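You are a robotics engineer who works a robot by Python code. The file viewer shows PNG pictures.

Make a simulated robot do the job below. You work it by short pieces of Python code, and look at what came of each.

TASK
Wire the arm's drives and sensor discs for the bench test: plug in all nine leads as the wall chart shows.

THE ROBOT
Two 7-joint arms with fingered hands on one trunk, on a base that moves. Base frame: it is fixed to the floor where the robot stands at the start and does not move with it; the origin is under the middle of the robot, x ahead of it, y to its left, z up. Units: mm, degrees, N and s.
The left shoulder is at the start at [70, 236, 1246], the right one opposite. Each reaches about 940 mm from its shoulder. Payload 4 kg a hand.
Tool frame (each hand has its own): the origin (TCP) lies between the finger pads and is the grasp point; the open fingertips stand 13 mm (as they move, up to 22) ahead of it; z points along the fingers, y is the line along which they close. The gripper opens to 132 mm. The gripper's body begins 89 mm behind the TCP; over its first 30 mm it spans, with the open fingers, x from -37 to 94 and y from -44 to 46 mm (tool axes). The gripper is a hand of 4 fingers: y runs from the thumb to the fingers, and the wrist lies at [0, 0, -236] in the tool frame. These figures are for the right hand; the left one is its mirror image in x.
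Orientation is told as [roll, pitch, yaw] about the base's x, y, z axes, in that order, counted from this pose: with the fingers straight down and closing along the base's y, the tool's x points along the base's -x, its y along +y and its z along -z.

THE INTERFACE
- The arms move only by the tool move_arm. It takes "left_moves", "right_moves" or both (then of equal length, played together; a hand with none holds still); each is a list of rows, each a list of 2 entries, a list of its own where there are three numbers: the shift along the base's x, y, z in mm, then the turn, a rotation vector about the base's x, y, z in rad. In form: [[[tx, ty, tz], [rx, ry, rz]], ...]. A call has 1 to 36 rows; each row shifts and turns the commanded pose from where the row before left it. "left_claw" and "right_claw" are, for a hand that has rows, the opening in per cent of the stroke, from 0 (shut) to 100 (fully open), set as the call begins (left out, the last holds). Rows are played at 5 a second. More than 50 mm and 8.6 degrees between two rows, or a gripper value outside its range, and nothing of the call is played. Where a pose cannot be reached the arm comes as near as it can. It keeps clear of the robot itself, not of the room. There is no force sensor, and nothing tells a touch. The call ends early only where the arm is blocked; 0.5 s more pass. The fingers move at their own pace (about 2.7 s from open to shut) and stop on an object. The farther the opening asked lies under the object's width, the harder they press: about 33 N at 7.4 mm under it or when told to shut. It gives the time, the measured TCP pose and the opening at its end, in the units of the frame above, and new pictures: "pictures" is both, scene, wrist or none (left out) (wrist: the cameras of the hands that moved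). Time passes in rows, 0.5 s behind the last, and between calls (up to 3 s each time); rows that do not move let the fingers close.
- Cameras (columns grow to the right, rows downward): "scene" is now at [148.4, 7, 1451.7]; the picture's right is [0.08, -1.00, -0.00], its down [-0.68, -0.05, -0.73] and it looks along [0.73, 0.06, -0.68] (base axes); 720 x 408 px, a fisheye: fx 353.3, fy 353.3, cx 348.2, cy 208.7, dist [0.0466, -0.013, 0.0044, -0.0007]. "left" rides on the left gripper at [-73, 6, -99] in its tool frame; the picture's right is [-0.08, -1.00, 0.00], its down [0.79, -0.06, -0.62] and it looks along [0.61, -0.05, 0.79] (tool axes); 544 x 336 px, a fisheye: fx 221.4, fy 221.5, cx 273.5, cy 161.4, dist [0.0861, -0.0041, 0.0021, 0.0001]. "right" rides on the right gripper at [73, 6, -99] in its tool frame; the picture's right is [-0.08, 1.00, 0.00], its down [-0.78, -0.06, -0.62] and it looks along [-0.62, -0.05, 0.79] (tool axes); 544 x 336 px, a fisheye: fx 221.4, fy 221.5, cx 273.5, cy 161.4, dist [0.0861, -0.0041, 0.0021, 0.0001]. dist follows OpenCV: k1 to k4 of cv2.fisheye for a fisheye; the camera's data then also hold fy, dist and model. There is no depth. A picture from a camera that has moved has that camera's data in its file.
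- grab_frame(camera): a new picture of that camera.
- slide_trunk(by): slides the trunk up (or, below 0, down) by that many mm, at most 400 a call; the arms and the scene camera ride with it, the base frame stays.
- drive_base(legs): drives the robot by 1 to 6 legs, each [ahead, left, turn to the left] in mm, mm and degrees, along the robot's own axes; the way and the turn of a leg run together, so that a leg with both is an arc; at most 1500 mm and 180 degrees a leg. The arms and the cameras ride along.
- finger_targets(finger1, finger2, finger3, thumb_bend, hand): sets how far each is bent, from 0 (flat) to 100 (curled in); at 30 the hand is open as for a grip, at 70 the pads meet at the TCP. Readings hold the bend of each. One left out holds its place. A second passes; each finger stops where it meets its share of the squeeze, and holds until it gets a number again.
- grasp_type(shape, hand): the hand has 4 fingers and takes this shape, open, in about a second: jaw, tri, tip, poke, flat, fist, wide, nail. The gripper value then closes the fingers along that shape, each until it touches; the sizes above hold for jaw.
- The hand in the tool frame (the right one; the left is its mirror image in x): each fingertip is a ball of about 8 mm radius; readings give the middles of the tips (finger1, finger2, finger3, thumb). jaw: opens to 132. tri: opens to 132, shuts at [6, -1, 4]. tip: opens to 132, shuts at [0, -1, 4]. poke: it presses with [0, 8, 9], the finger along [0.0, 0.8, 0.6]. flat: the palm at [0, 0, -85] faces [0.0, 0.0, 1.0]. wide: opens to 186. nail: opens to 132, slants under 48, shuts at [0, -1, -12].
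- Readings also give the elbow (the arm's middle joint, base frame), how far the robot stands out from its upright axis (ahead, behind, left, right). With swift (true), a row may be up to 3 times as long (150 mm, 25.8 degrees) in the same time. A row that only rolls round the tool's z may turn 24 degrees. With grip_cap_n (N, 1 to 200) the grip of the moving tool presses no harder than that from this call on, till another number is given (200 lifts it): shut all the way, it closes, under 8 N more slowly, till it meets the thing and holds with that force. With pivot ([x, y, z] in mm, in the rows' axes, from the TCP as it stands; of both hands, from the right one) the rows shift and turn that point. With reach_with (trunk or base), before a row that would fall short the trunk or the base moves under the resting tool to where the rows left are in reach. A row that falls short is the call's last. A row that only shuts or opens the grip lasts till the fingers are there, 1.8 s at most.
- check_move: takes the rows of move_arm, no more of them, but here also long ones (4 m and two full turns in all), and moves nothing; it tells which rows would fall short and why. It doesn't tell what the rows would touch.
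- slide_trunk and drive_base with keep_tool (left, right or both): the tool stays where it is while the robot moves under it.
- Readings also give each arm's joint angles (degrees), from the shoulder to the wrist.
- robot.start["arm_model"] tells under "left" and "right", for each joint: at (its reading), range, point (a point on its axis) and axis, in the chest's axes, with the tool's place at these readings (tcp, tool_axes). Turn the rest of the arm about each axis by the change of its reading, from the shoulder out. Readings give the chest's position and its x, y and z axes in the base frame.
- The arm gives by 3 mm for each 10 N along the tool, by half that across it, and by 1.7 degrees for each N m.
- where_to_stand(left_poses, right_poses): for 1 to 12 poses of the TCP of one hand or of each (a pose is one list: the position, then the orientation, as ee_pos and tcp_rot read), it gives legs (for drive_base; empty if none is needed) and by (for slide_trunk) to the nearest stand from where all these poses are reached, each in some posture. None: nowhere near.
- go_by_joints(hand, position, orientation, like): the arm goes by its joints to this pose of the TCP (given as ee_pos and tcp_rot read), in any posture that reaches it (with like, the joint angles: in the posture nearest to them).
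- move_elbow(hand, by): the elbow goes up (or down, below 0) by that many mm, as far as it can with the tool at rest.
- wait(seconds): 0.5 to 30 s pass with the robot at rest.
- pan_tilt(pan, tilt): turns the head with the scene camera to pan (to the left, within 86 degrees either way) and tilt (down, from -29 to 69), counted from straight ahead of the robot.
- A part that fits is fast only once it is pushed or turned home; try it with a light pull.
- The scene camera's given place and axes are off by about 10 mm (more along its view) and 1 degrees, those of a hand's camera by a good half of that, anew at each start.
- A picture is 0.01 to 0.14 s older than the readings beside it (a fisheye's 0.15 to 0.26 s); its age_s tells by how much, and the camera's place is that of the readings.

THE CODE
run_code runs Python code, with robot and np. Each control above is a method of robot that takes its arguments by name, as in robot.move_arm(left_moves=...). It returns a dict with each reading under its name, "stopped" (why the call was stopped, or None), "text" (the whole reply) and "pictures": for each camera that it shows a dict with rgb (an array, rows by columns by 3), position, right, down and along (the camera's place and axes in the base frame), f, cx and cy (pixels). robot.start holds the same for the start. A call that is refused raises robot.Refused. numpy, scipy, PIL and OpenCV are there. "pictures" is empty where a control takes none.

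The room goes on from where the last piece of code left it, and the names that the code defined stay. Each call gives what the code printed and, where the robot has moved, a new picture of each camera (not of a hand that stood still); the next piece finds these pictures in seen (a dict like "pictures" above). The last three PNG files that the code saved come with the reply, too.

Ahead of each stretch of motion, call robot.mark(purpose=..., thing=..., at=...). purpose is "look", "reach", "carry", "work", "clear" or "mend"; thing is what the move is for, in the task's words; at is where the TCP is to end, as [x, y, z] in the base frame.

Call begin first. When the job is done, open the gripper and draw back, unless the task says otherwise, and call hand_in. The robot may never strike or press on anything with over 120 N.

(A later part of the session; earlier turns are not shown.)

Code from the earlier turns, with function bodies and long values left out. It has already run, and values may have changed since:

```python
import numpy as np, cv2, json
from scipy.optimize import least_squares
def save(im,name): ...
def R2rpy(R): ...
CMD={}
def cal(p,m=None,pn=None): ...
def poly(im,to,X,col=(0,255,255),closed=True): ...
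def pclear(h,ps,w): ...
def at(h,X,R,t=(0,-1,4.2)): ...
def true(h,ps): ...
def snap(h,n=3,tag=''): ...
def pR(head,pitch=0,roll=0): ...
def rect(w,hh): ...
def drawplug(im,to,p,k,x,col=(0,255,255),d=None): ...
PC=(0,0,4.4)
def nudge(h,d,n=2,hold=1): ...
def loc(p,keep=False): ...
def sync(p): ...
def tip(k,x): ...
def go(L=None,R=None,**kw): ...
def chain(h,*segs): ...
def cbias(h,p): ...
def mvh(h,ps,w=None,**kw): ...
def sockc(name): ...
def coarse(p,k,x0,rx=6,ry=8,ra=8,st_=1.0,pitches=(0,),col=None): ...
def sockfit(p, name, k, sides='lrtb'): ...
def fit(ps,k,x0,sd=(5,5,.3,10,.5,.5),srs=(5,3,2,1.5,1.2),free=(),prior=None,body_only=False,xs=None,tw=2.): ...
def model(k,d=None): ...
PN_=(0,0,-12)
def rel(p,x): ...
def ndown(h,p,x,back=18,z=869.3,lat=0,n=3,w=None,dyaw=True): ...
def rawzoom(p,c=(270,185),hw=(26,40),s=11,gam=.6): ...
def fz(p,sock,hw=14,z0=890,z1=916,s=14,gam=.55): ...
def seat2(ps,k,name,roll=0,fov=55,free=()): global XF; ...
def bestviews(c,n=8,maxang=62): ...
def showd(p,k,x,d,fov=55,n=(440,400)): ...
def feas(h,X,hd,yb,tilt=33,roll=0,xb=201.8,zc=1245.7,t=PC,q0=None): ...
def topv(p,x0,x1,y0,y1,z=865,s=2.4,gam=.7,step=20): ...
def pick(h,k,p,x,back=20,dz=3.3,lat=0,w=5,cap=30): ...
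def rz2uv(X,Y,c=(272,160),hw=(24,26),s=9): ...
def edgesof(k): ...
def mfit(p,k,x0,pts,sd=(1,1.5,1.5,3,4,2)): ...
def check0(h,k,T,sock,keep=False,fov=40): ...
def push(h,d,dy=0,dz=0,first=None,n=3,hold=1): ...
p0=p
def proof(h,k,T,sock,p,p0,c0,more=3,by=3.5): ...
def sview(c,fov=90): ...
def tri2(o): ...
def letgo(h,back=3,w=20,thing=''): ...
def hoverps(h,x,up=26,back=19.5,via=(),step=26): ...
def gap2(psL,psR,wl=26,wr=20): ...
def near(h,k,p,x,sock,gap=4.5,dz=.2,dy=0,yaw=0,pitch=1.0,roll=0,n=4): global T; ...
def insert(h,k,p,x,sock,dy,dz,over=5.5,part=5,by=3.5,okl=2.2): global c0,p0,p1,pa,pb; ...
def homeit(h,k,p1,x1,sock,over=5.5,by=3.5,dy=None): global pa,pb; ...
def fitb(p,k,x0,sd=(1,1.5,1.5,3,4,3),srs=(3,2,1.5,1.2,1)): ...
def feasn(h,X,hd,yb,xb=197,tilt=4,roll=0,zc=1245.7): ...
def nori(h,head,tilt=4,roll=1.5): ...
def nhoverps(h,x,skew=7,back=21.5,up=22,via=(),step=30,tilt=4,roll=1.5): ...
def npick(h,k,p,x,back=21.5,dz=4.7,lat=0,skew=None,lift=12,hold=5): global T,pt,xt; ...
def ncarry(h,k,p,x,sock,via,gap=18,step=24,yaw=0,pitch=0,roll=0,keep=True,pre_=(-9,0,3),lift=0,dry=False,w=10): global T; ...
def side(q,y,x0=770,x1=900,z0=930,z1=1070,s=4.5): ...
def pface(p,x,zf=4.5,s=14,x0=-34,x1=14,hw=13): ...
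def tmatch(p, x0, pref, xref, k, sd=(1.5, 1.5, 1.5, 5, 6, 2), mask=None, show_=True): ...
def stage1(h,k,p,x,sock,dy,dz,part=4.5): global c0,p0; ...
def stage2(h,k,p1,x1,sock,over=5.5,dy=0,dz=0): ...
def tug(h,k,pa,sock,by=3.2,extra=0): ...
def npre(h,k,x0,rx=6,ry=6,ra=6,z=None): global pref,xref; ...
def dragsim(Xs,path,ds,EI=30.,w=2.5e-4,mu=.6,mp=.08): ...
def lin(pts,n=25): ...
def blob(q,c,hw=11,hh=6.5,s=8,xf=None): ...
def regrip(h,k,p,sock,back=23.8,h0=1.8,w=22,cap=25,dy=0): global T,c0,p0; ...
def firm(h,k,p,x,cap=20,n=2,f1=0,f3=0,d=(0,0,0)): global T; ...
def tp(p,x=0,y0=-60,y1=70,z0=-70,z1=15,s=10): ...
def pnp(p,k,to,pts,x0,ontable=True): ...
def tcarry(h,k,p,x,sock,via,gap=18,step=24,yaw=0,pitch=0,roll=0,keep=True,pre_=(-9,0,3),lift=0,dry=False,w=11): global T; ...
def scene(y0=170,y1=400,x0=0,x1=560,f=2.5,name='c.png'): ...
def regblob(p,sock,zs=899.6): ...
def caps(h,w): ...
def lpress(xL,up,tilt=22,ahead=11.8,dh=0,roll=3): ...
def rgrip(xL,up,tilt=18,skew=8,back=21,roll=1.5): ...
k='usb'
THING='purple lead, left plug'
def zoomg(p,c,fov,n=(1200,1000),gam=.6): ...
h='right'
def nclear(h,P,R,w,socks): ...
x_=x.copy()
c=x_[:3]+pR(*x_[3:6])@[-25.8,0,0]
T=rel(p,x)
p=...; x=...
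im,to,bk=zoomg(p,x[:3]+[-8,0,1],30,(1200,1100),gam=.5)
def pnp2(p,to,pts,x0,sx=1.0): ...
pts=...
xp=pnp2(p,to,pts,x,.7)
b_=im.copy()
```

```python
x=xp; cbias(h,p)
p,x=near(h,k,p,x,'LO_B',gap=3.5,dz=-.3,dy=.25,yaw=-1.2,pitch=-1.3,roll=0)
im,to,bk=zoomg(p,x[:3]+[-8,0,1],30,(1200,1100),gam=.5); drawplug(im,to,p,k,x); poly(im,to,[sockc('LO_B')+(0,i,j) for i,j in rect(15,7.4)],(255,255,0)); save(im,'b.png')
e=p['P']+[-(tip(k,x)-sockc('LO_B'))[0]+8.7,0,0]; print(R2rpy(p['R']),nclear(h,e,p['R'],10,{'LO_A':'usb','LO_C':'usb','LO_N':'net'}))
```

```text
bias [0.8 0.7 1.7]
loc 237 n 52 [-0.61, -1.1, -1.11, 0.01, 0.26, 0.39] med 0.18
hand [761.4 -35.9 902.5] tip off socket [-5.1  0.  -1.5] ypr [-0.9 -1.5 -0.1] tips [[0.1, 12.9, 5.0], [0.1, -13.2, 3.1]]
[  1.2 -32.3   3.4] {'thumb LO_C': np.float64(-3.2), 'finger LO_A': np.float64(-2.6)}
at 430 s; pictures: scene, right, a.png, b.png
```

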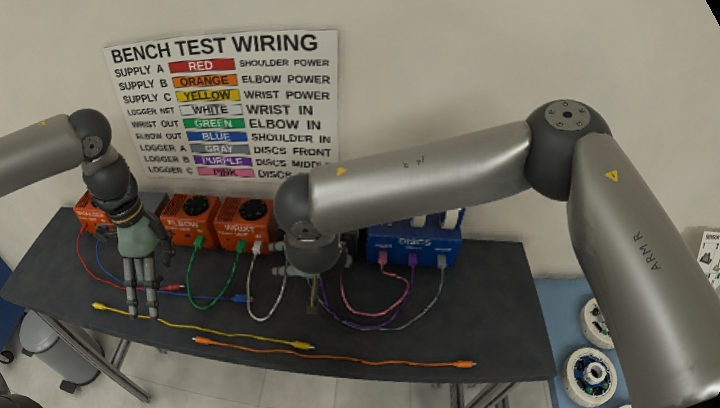

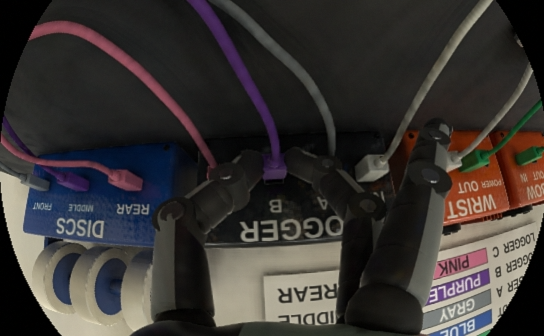

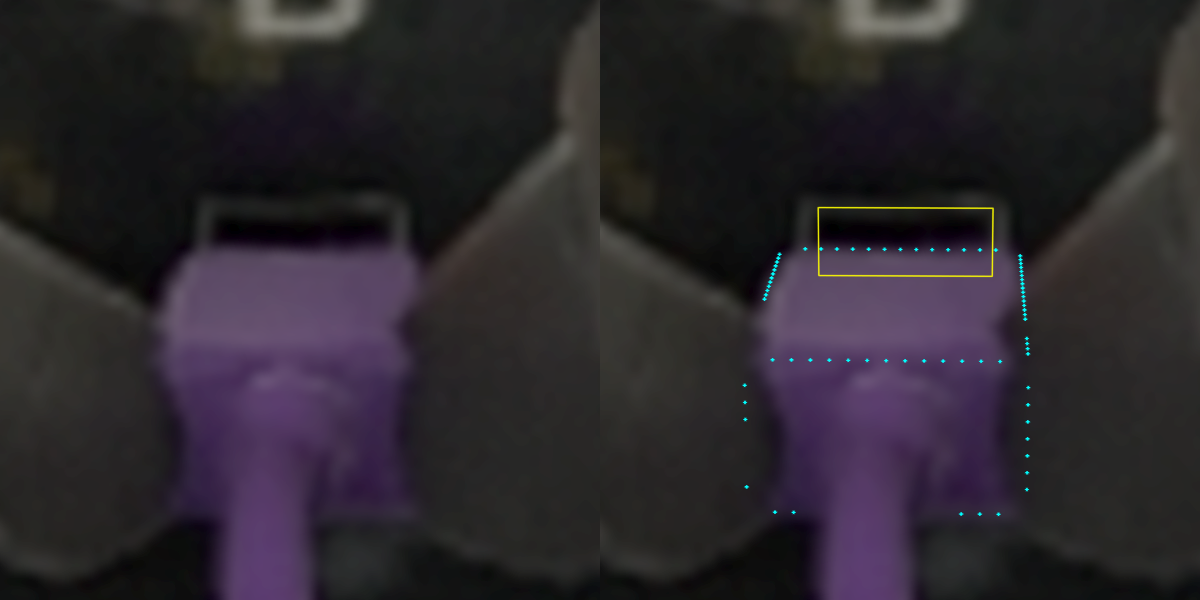

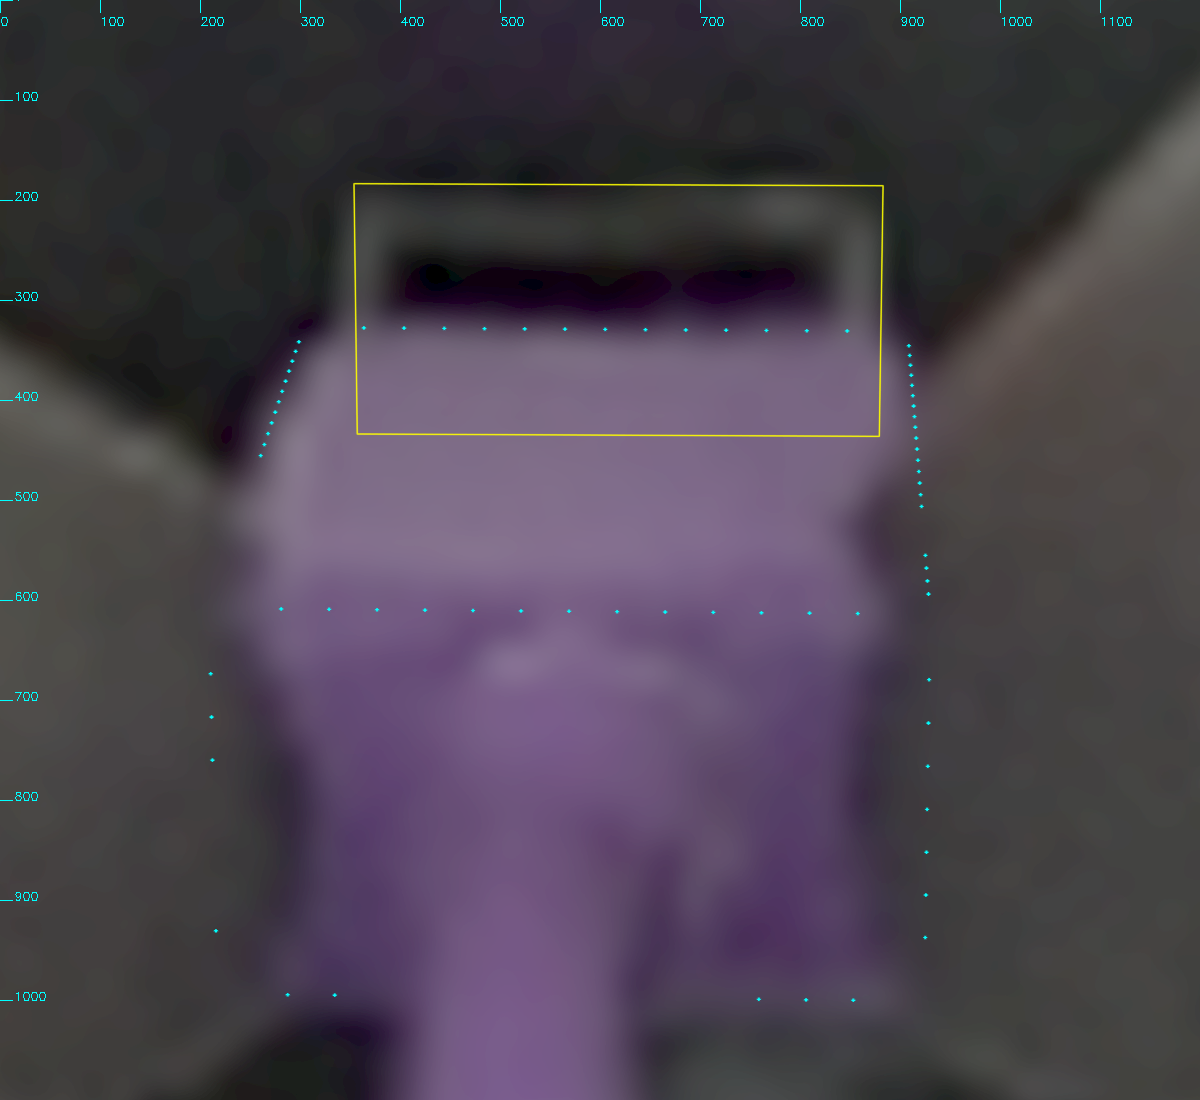

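```python
mvh(h,nudge(h,(3,.3,1.15),2,1),quiet=True)
p,x=check0(h,k,T,'LO_B')
im,to,bk=zoomg(p,x[:3]+[-8,0,1],30,(1200,1100),gam=.5); drawplug(im,to,p,k,x); poly(im,to,[sockc('LO_B')+(0,i,j) for i,j in rect(15,7.4)],(255,255,0)); save(im,'a.png')
```

```text
loc 238 n 55 [-0.04, 0.04, -0.32, 0.08, 0.17, -0.01] med 0.21
hand [764.3 -35.  904. ] tip off socket [-2.2  0.9 -0. ] ypr [-0.9 -1.5 -0.4] tips [[0.1, 12.9, 5.0], [0.1, -13.2, 3.1]]
at 431 s; pictures: scene, a.png
```

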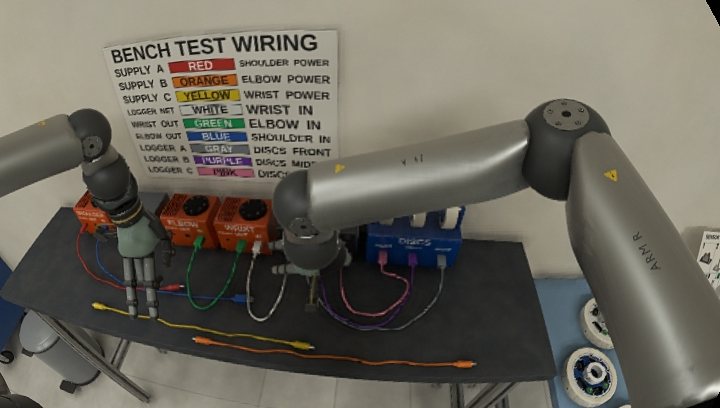

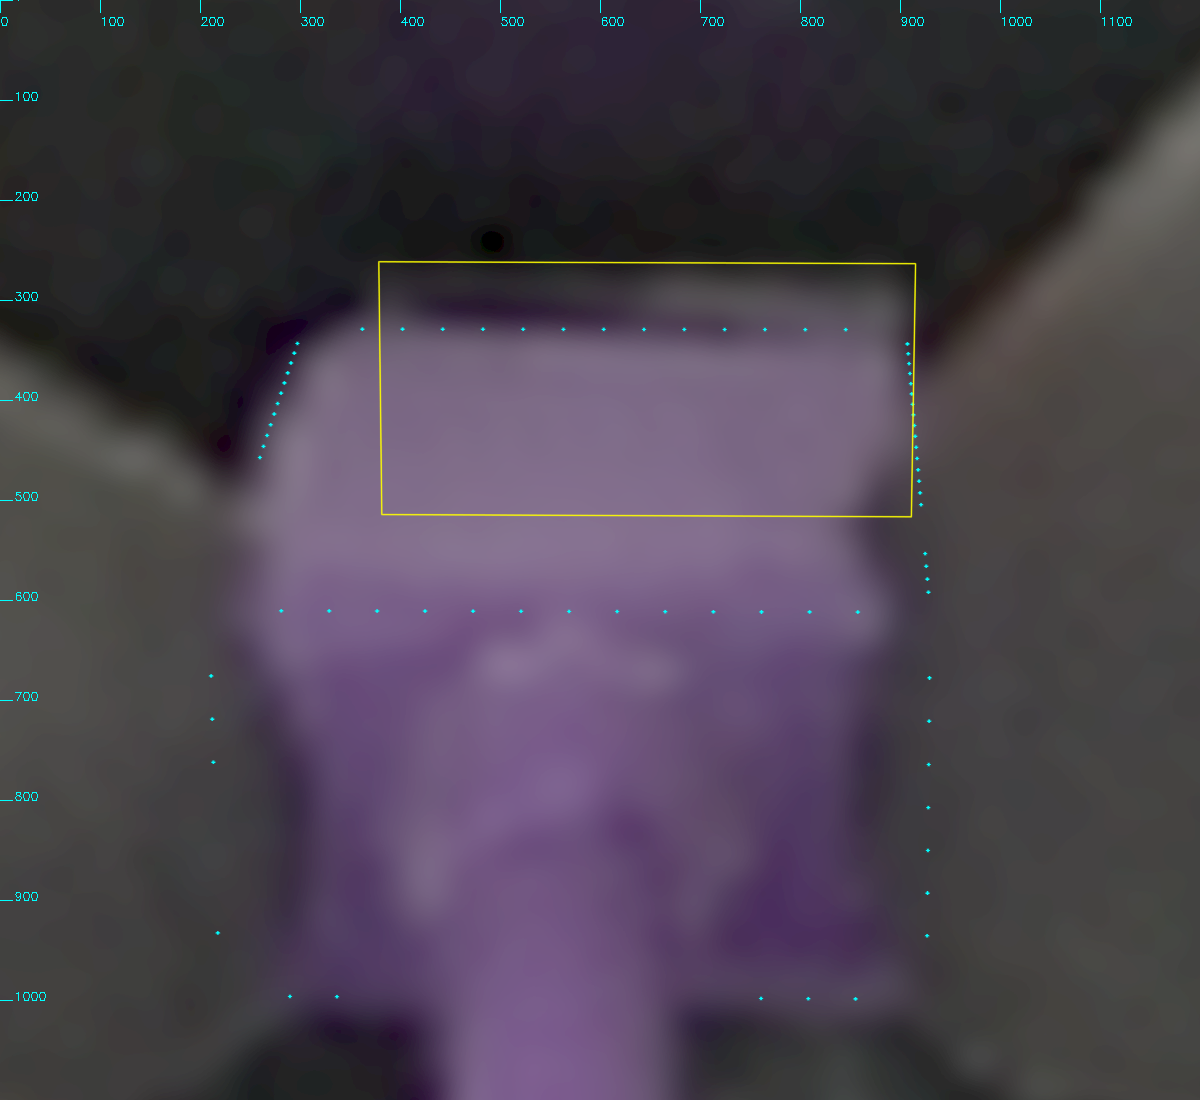

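```python
p1,x1=stage1(h,k,p,x,'LO_B',-.5,-.35,part=4.5); print(R2rpy(p1['R']),R2rpy(p0['R']))
save(fz(p1,'LO_B',hw=16,z0=886,z1=912,s=20),'b.png')
```

```text
loc 239 n 60 [-0.17, -0.03, -0.98, -0.04, 0.11, 0.06] med 0.22
hand [769.8 -35.5 903.8] tip off socket [ 3.3  0.4 -0.3] ypr [-0.9 -1.6 -0.4] tips [[0.1, 12.9, 5.0], [0.1, -13.2, 3.1]]
entered: advanced 5.5 of 6.7 [204.8, -124.9, 1242.5]
[  0.8 -32.1   3.6] [  0.8 -32.3   3.6]
at 432 s; pictures: scene, right, a.png, b.png
```

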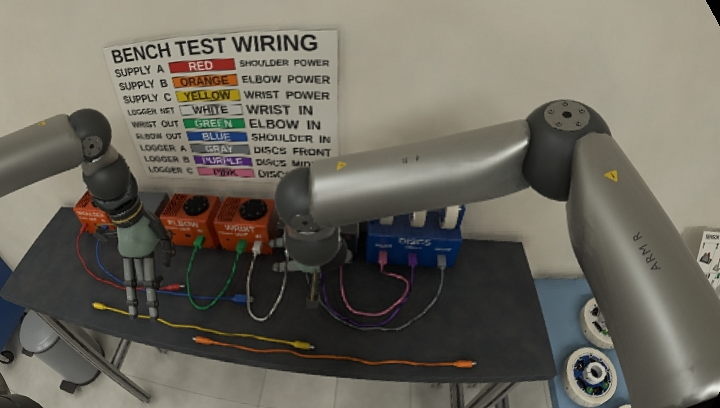

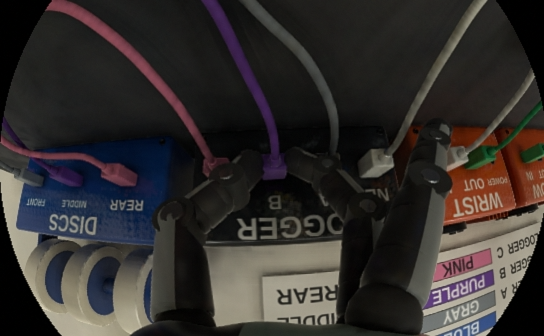

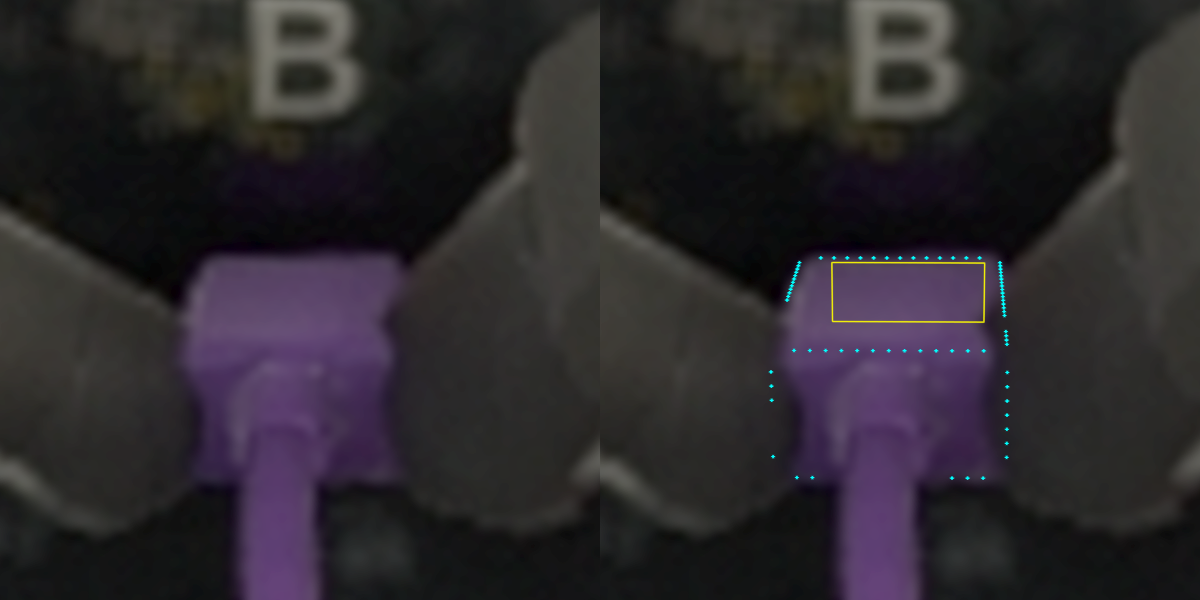

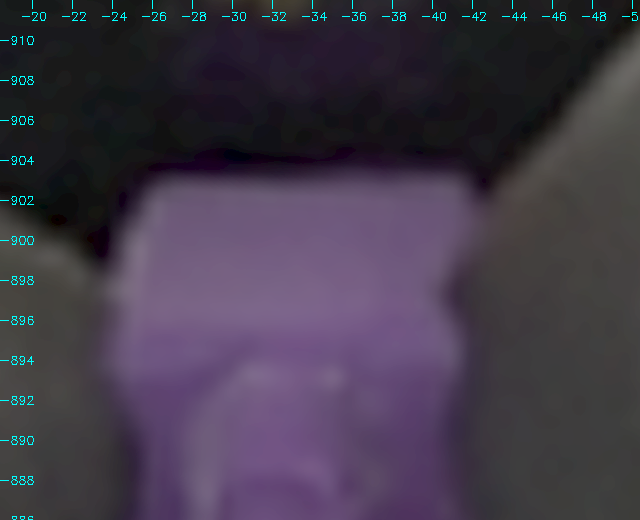

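```python
pa,xa=stage2(h,k,p1,x1,'LO_B',over=5.5,dz=.3)
```

```text
loc 240 n 59 [-0.05, -1.34, -0.08, 0.09, 0.17, 0.06] med 0.17
hand [776.9 -35.6 903.8] tip off socket [10.3  0.4 -0.4] ypr [-0.7 -1.9 -0.4] tips [[0.1, 12.9, 5.0], [0.1, -13.2, 3.1]]
pressed: depth 10.3 lag 4.3 [  0.9 -31.9   3.8] [  0.8 -32.3   3.6]
at 433 s; pictures: scene, right, a.png, b.png
```

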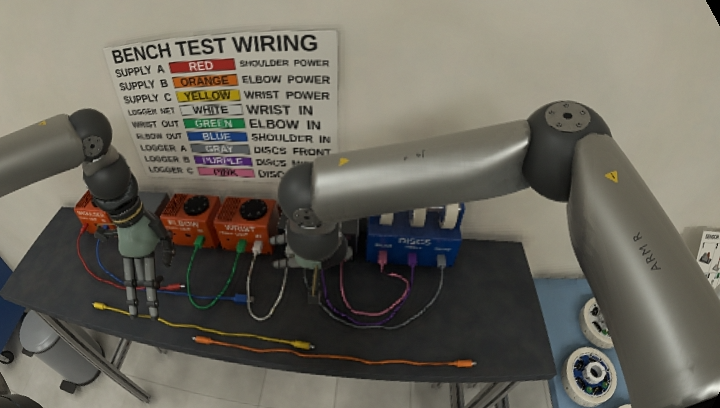

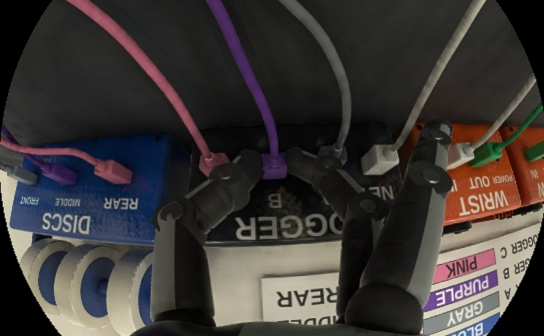

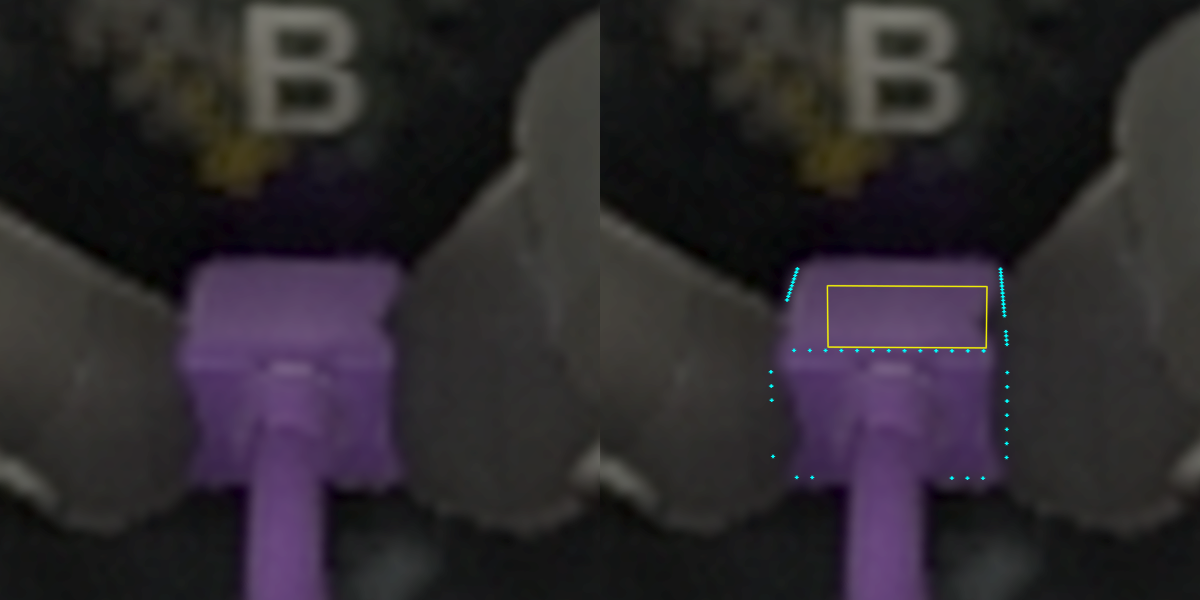

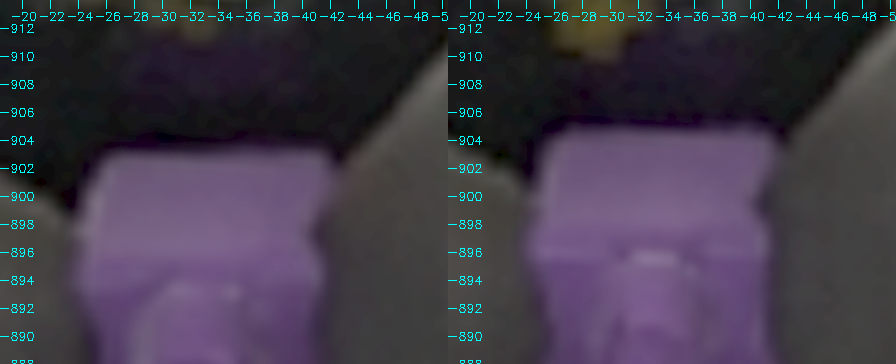

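```python
pb,xb=tug(h,k,pa,'LO_B',by=3.0,extra=1.8)
```

```text
loc 241 n 59 [-0.29, -1.06, -1.15, 0.04, 0.16, 0.07] med 0.21
hand [776.2 -35.8 904. ] tip off socket [ 9.7  0.  -0. ] ypr [-1.1 -1.5 -0.3] tips [[0.1, 12.9, 5.0], [0.1, -13.2, 3.1]]
pull: hand moved -0.7 of -9.1
at 434 s; pictures: scene, a.png, b.png
```

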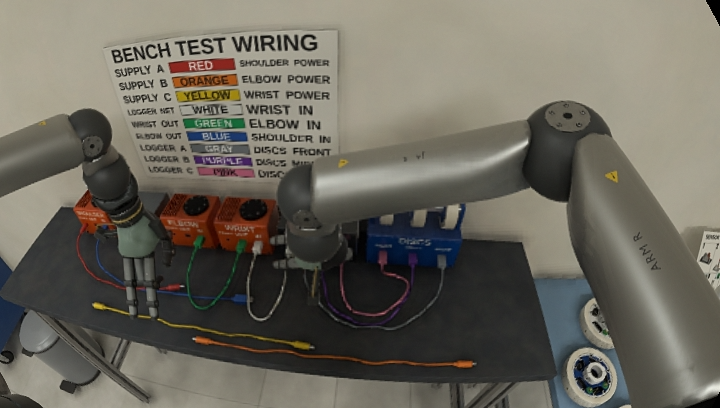

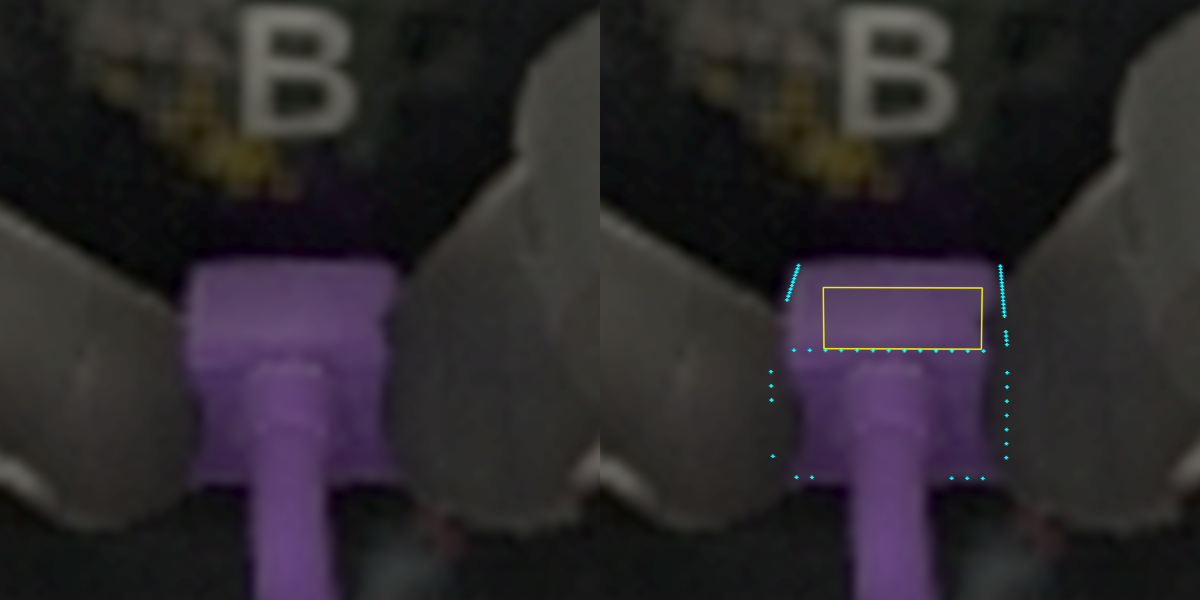

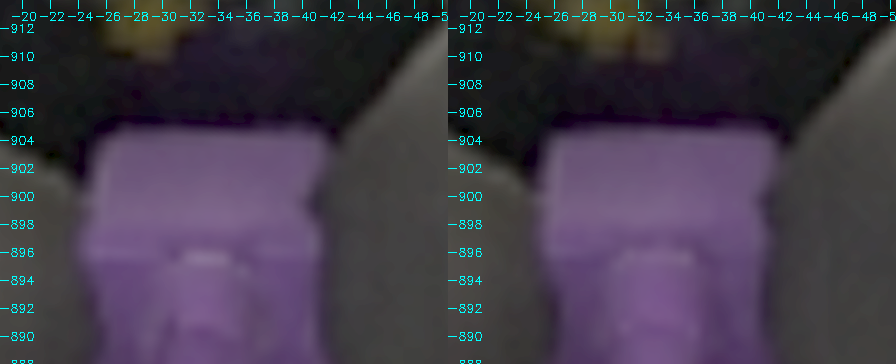

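```python
P,R=CMD[h]; robot.mark(purpose='clear',thing=THING,at=list(P+[-30,0,45]))
r=mvh(h,[(P+[1.5,0,0],R),(P+[1.5,0,1],R)],w=18.5,quiet=True); print(r['right_grip_width'],r['right_fingertips'])
c=CMD[h][0]; ps=chain(h,([(c+[-5,0,9],R)],5),([(c+[-32,0,45],R)],14)); r=mvh(h,ps,quiet=True); print(r['right_grip_width'])
q=snap(h); loc(q); sync(q); save(np.vstack([seat2([q],kk,s_) for kk,s_ in (('usb','LO_B'),('usb','LO_A'),('usb','LO_C'))]),'a.png'); seat2([q],'net','LO_N'); 
sc=scene(150,400,40,520,2.9)
```

```text
16.0 [[23.3, 94.7, -5.4], [0.7, 16.1, 4.5], [-23.1, 103.2, -12.8], [0.9, -16.7, 3.3]]
18.5
loc 242 n 34 [-1.01, 0.37, -1.13, -0.08, 0.0, 0.13] med 0.21
fit usb [798.9, -34.2, 899.9, -0.9, -2.0, -1.1] sd [0.7, 0.2, 0.3, 0.7, 0.9, 1.3] inl 0.86
LO_B front of body off socket [0.3 0.2 0. ]
fit usb [797.2, 1.7, 899.9, -0.5, 1.4, 0.5] sd [0.7, 0.2, 0.3, 0.7, 1.0, 1.3] inl 0.89
LO_A front of body off socket [-1.4  0.1 -0. ]
fit usb [797.7, -70.1, 899.8, 0.6, 0.1, 0.4] sd [0.7, 0.2, 0.3, 0.7, 0.9, 1.4] inl 0.82
LO_C front of body off socket [-1.   0.1 -0.1]
fit net [798.0, 37.6, 900.0, -0.3, 1.2, 0.7] sd [0.6, 0.2, 0.2, 0.8, 0.8, 1.1] inl 0.97
LO_N front of body off socket [-0.5  0.2  0.1]
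at 437 s; pictures: scene, right, a.png, c.png
```

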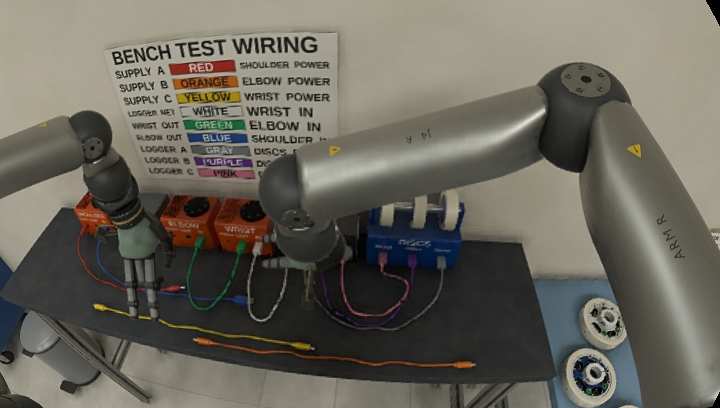

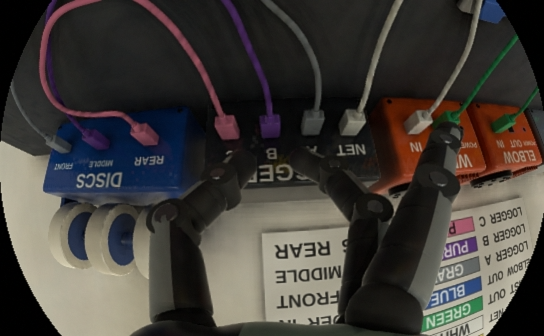

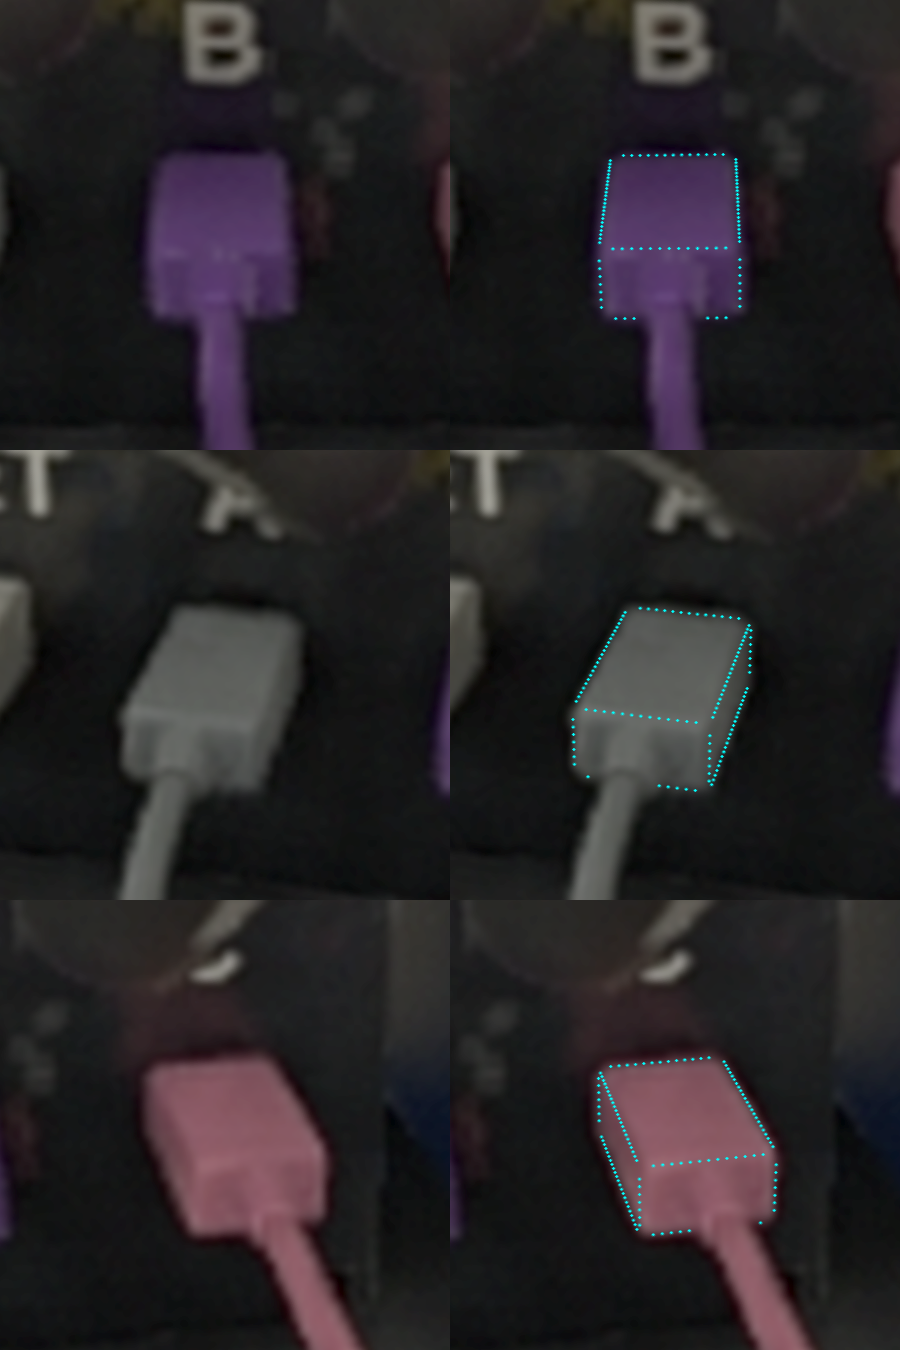

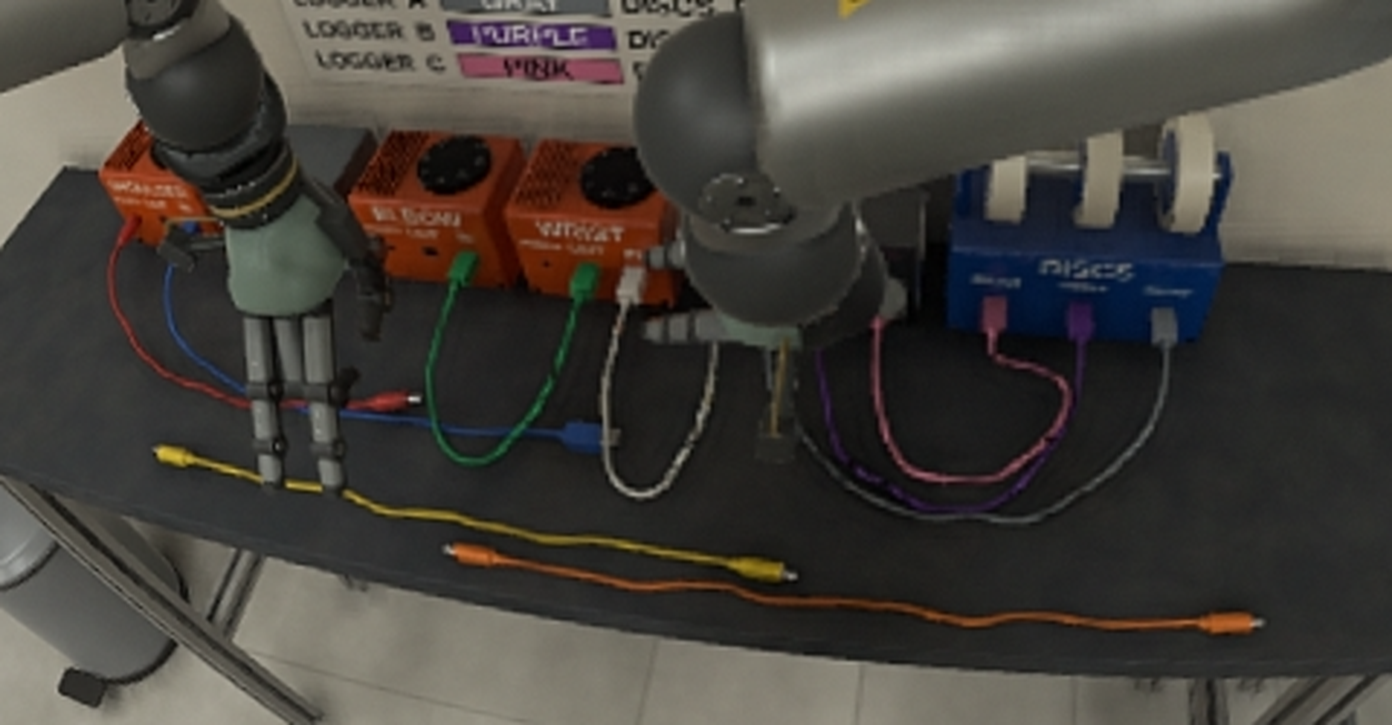

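```python
pl=snap('left'); loc(pl); sync(pl); cbias('left',pl); save(topv(pl,580,790,80,370,z=864,s=4.6),'a.png')
for yb in (170,200,230,260):
    print(yb,[feasn('right',(776,y_,904),5,yb,tilt=6,roll=15) for y_ in (418,382)],feasn('right',(599,423,870),97,yb),feasn('right',(577,160,870),97,yb))
for X,hd,tl,rl in (((776,454,904),-3,6,2),((776,179,904),-5,6,15),((776,314,904),-5,6,15),((778,278,904),-3,33,3),((675,123,870),-90,33,0),((620,-5,870),-97,4,1.5),((705,270,870),-80,4,1.5)): print(X,feasn('left',X,hd,-130,tilt=tl,roll=rl),feasn('left',X,hd,200,tilt=tl,roll=rl))
print({k_:v_ for k_,v_ in robot.start['arm_model']['right'].items()} if 0 else [j['range'] for j in robot.start['arm_model']['right']['joints']] if 'joints' in robot.start['arm_model']['right'] else robot.start['arm_model']['right'].keys())
```

```text
loc 243 n 31 [-0.36, 1.29, 0.15, 0.02, 0.01, 0.15] med 0.12
bias [-0.2 -0.  -0.3]
170 [([89, -21, -103, 44, -62, 10, 64], 13.8), ([94, -18, -113, 51, -56, 18, 72], 0.0)] ([78, -21, -91, 67, -82, -11, -11], 21.6) ([98, 14, -114, 117, -63, -3, 4], 0.0)
200 [([94, -20, -114, 49, -56, 19, 72], 0.0), ([94, -12, -111, 59, -57, 15, 72], 0.0)] ([81, -21, -94, 67, -82, -7, -9], 1.1) ([99, 19, -116, 121, -62, -4, 2], 0.0)
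230 [([94, -13, -111, 57, -57, 15, 72], 0.0), ([95, -6, -110, 65, -57, 13, 72], 0.0)] ([93, -18, -108, 79, -68, 6, 1], 0.0) ([100, 24, -118, 123, -61, -4, -1], 0.0)
260 [([95, -7, -110, 64, -57, 13, 72], 0.0), ([95, -1, -110, 71, -56, 11, 72], 0.0)] ([94, -13, -108, 86, -67, 5, 2], 0.0) ([101, 29, -120, 126, -60, -5, -4], 0.0)
(776, 454, 904) ([111, 54, -145, 62, -54, 29, 10], 0.0) ([107, 39, -124, 95, -60, 8, 52], 0.0)
(776, 179, 904) ([106, 51, -125, 90, -54, 19, 37], 0.0) ([97, 13, -111, 84, -55, 9, 69], 0.0)
(776, 314, 904) ([108, 56, -132, 76, -55, 29, 19], 0.0) ([100, 32, -116, 94, -53, 11, 60], 0.0)
(778, 278, 904) ([106, 74, -127, 108, -38, -15, 26], 0.0) ([101, 23, -120, 110, -55, -30, 80], 0.0)
(675, 123, 870) ([98, 64, -123, 105, -42, 22, -47], 0.0) ([87, 22, -109, 101, -39, 1, -14], 0.0)
(620, -5, 870) ([102, 31, -120, 118, -61, 1, -13], 0.0) ([90, -21, -106, 68, -72, 8, -7], 0.0)
(705, 270, 870) ([108, 57, -132, 95, -61, 11, -44], 0.0) ([99, 20, -117, 97, -62, 7, -3], 0.0)
dict_keys(['at', 'range', 'point', 'axis', 'slides', 'tcp', 'tool_axes'])
at 437 s; pictures: a.png
```

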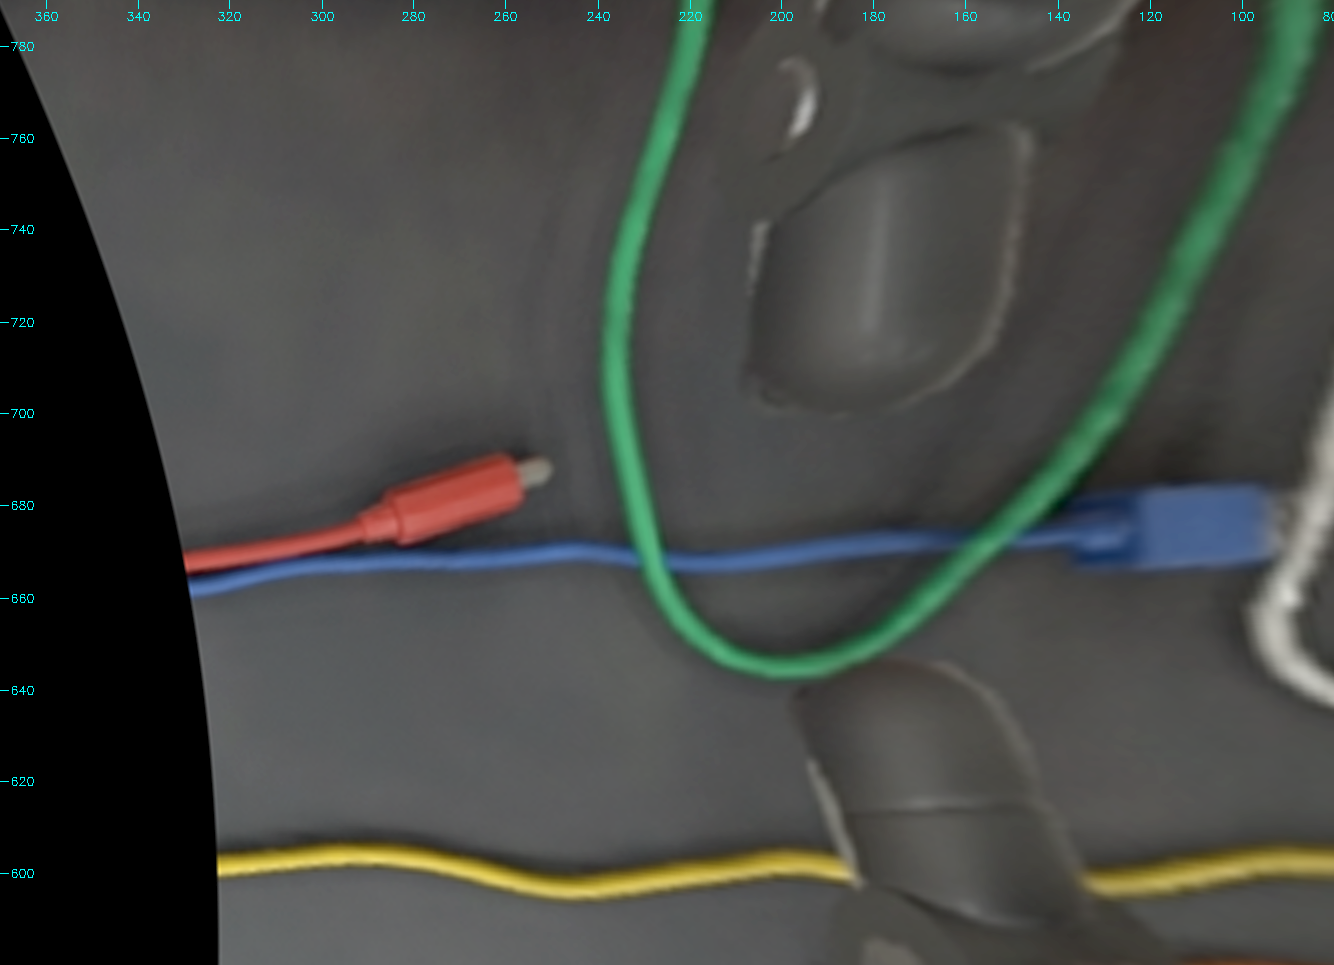

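```python
h='left'; k='pow'; THING='red lead, right plug'
x=fit([pl],k,coarse(pl,k,np.r_[686,261,866.2,-70,0,0],rx=4,ry=4,ra=6),sd=(4,4,.3,6,.3,20),srs=(1.5,1.2,1))
psL,G=nhoverps(h,x,skew=3,back=21.5,up=18,step=6,tilt=4,roll=2)
psR=chain('right',([at('right',(680,-110,985),nori('right',15,20,2),PC),at('right',(630,-370,1000),nori('right',50,6,2),PC)],40))
print(len(psL),len(psR)); pclear('left',true('left',psL),25); pclear('right',true('right',psR),20)
robot.mark(purpose='reach',thing=THING,at=list(G)); go(psL,psR)
p,x=npre(h,k,x)
save(topv(p,590,770,210,380,z=864,s=5.5),'b.png')
```

```text
fit pow [685.0, 261.0, 866.2, -72.0, -0.1, -17.2] sd [0.1, 0.2, 0.3, 0.4, 0.3, 1.6] inl 0.86
10 10
clear (box,table) {'thumb': (51.7, 16.8), 'finger': (131.6, 18.2), 'rear': (149.5, 20.5), 'front': (137.6, 23.7), 'cam': (115.3, 96.3), 'palm': (72.5, 98.5)}
clear (box,table) {'thumb': (62.1, 90.0), 'finger': (68.5, 91.7), 'rear': (107.7, 97.1), 'front': (72.7, 118.7), 'cam': (180.0, 141.7), 'palm': (95.3, 181.5)}
t 439.7 stopped None base [196.6, -129.6, 0.1] chest [202.7, -128.5, 1243.7]
left [677.0, 280.1, 874.7] [1.8, 4.0, 105.1] w 25.6 q [110.6, 65.6, -127.7, 102.3, -67.9, 8.1, -40.0]
right [627.7, -369.8, 1004.0] [2.3, -6.1, 49.9] w 18.5 q [124.6, 56.7, -117.7, 128.9, -73.0, 15.3, 20.9]
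 err left [-1.4 -0.5 -0.6] [ 0.1 -0.2 -0. ] None
 err right [-1.3  1.4  1.4] [0.3 0.2 0.1] None
loc 244 n 17 [0.58, -1.1, 1.19, 0.17, -0.02, -0.01] med 0.13
bias [-1.7 -0.8 -1.3]
fit pow [684.8, 261.6, 866.2, -71.8, -0.2, -16.5] sd [0.1, 0.3, 0.3, 0.3, 0.3, 1.5] inl 0.80
pinch in plug frame [-20.7  -1.6  19.6] plug ypr with hand upright [  3.1  -4.  -14.4]
pinch [676.8 280.6 886. ] [[0.2, 20.2, -11.5], [0.0, -22.4, -13.8]]
at 440 s; pictures: scene, right, left, a.png, b.png
```

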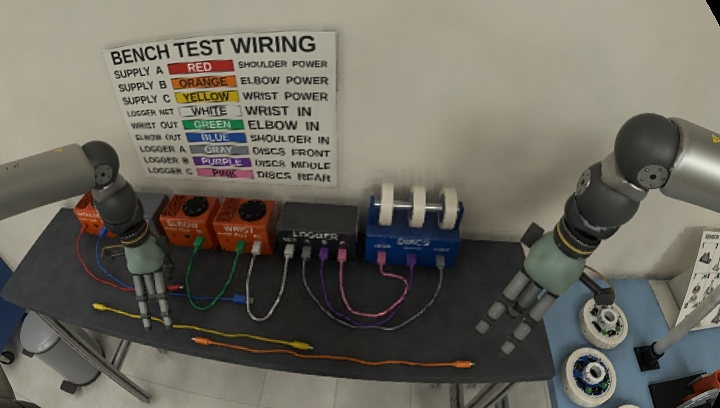

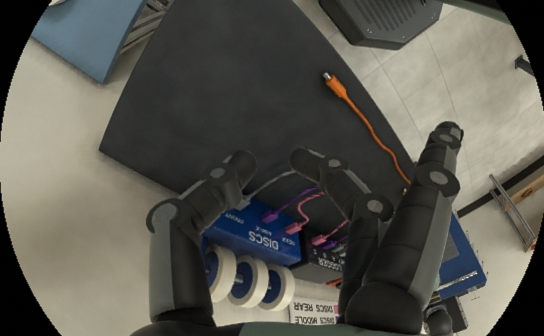

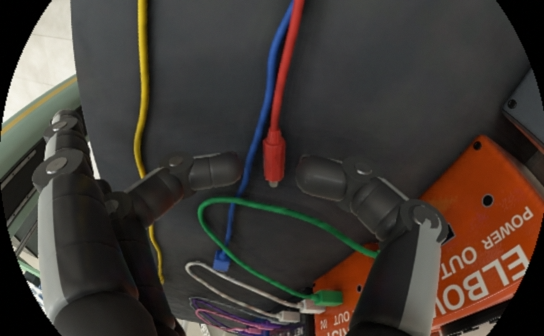

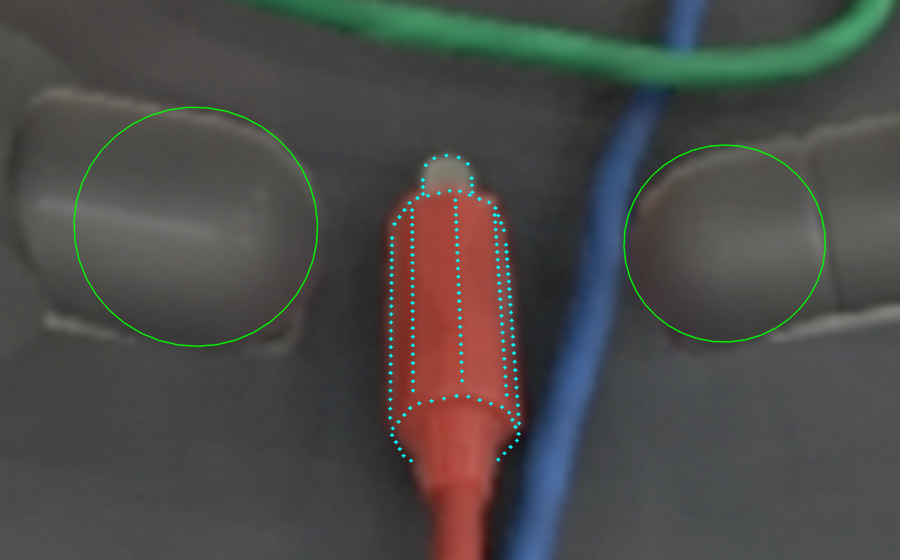

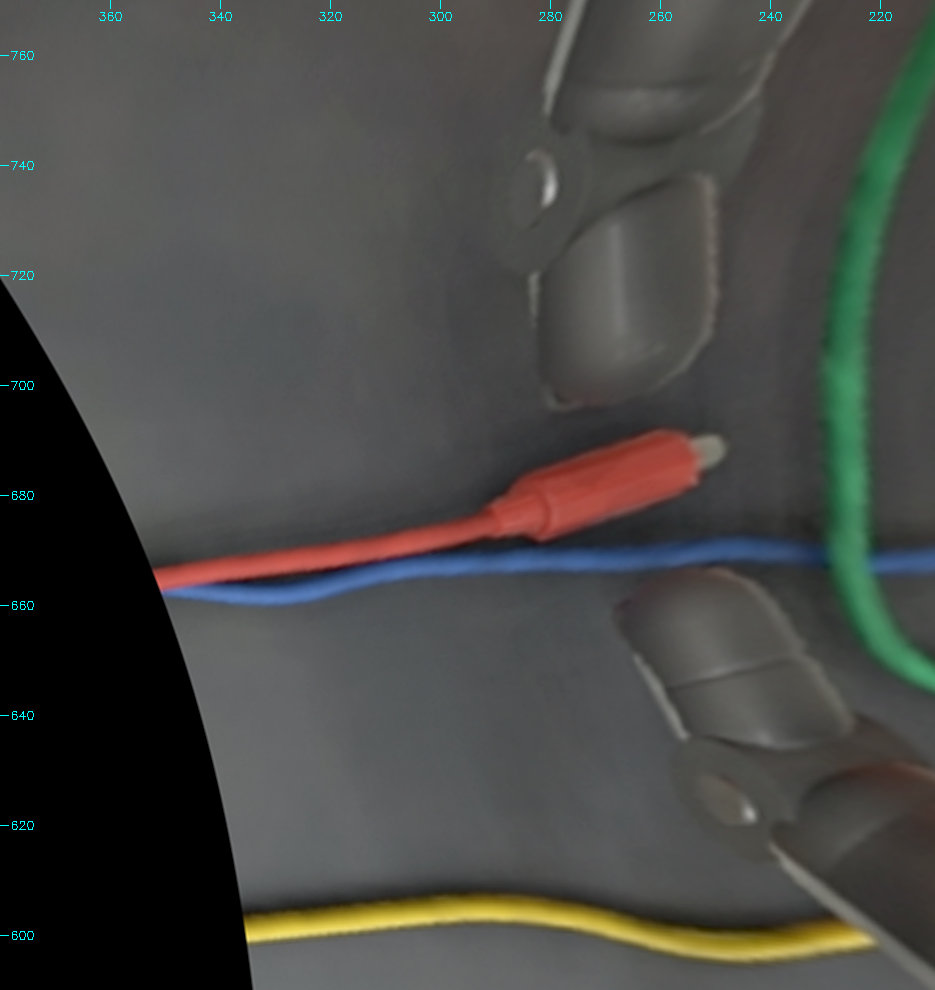

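```python
G=x[:3]+pR(x[3])@[-22.5,0,0]; d=np.array([.96,.28,0])
ps=chain(h,([at(h,np.r_[G[:2],875.9]+d*2,nori(h,-74,4,2),PN_)],6),([at(h,np.r_[G[:2],875.6]+d*33,nori(h,-70,4,2),PN_)],7)); ps+=[at(h,np.r_[G[:2],877]+d*27.5,nori(h,-70,4,2),PN_)]
mvh(h,ps)
p,x=npre(h,k,np.r_[G[:2]+d[:2]*26+22.5*np.array([np.cos(np.radians(-64)),np.sin(np.radians(-64))]),866.2,-64,0,0],rx=6,ry=8,ra=14)
save(topv(p,590,790,210,380,z=864,s=5.),'b.png')
```

```text
t 441.7 stopped None base [196.7, -129.6, 0.1] chest [204.2, -127.9, 1244.8]
left [704.2, 290.7, 865.4] [2.0, 4.2, 110.2] w 25.6 q [104.9, 62.9, -123.3, 94.5, -67.5, 9.3, -38.9]
 err left [-1.5  0.2 -0.9] [-0.2 -0.1  0.1] None
loc 245 n 13 [0.34, 0.95, 0.2, 0.01, 0.09, 0.02] med 0.21
bias [-0.8 -0.4 -1.5]
fit pow [704.9, 267.5, 866.2, -69.2, -0.2, -24.0] sd [0.1, 0.3, 0.3, 0.3, 0.3, 1.3] inl 0.79
pinch in plug frame [-22.    8.4  10.4] plug ypr with hand upright [  0.5  -4.3 -21.9]
pinch [705.  291.1 876.7] [[0.2, 20.2, -11.5], [0.0, -22.4, -13.8]]
at 442 s; pictures: scene, left, a.png, b.png
```

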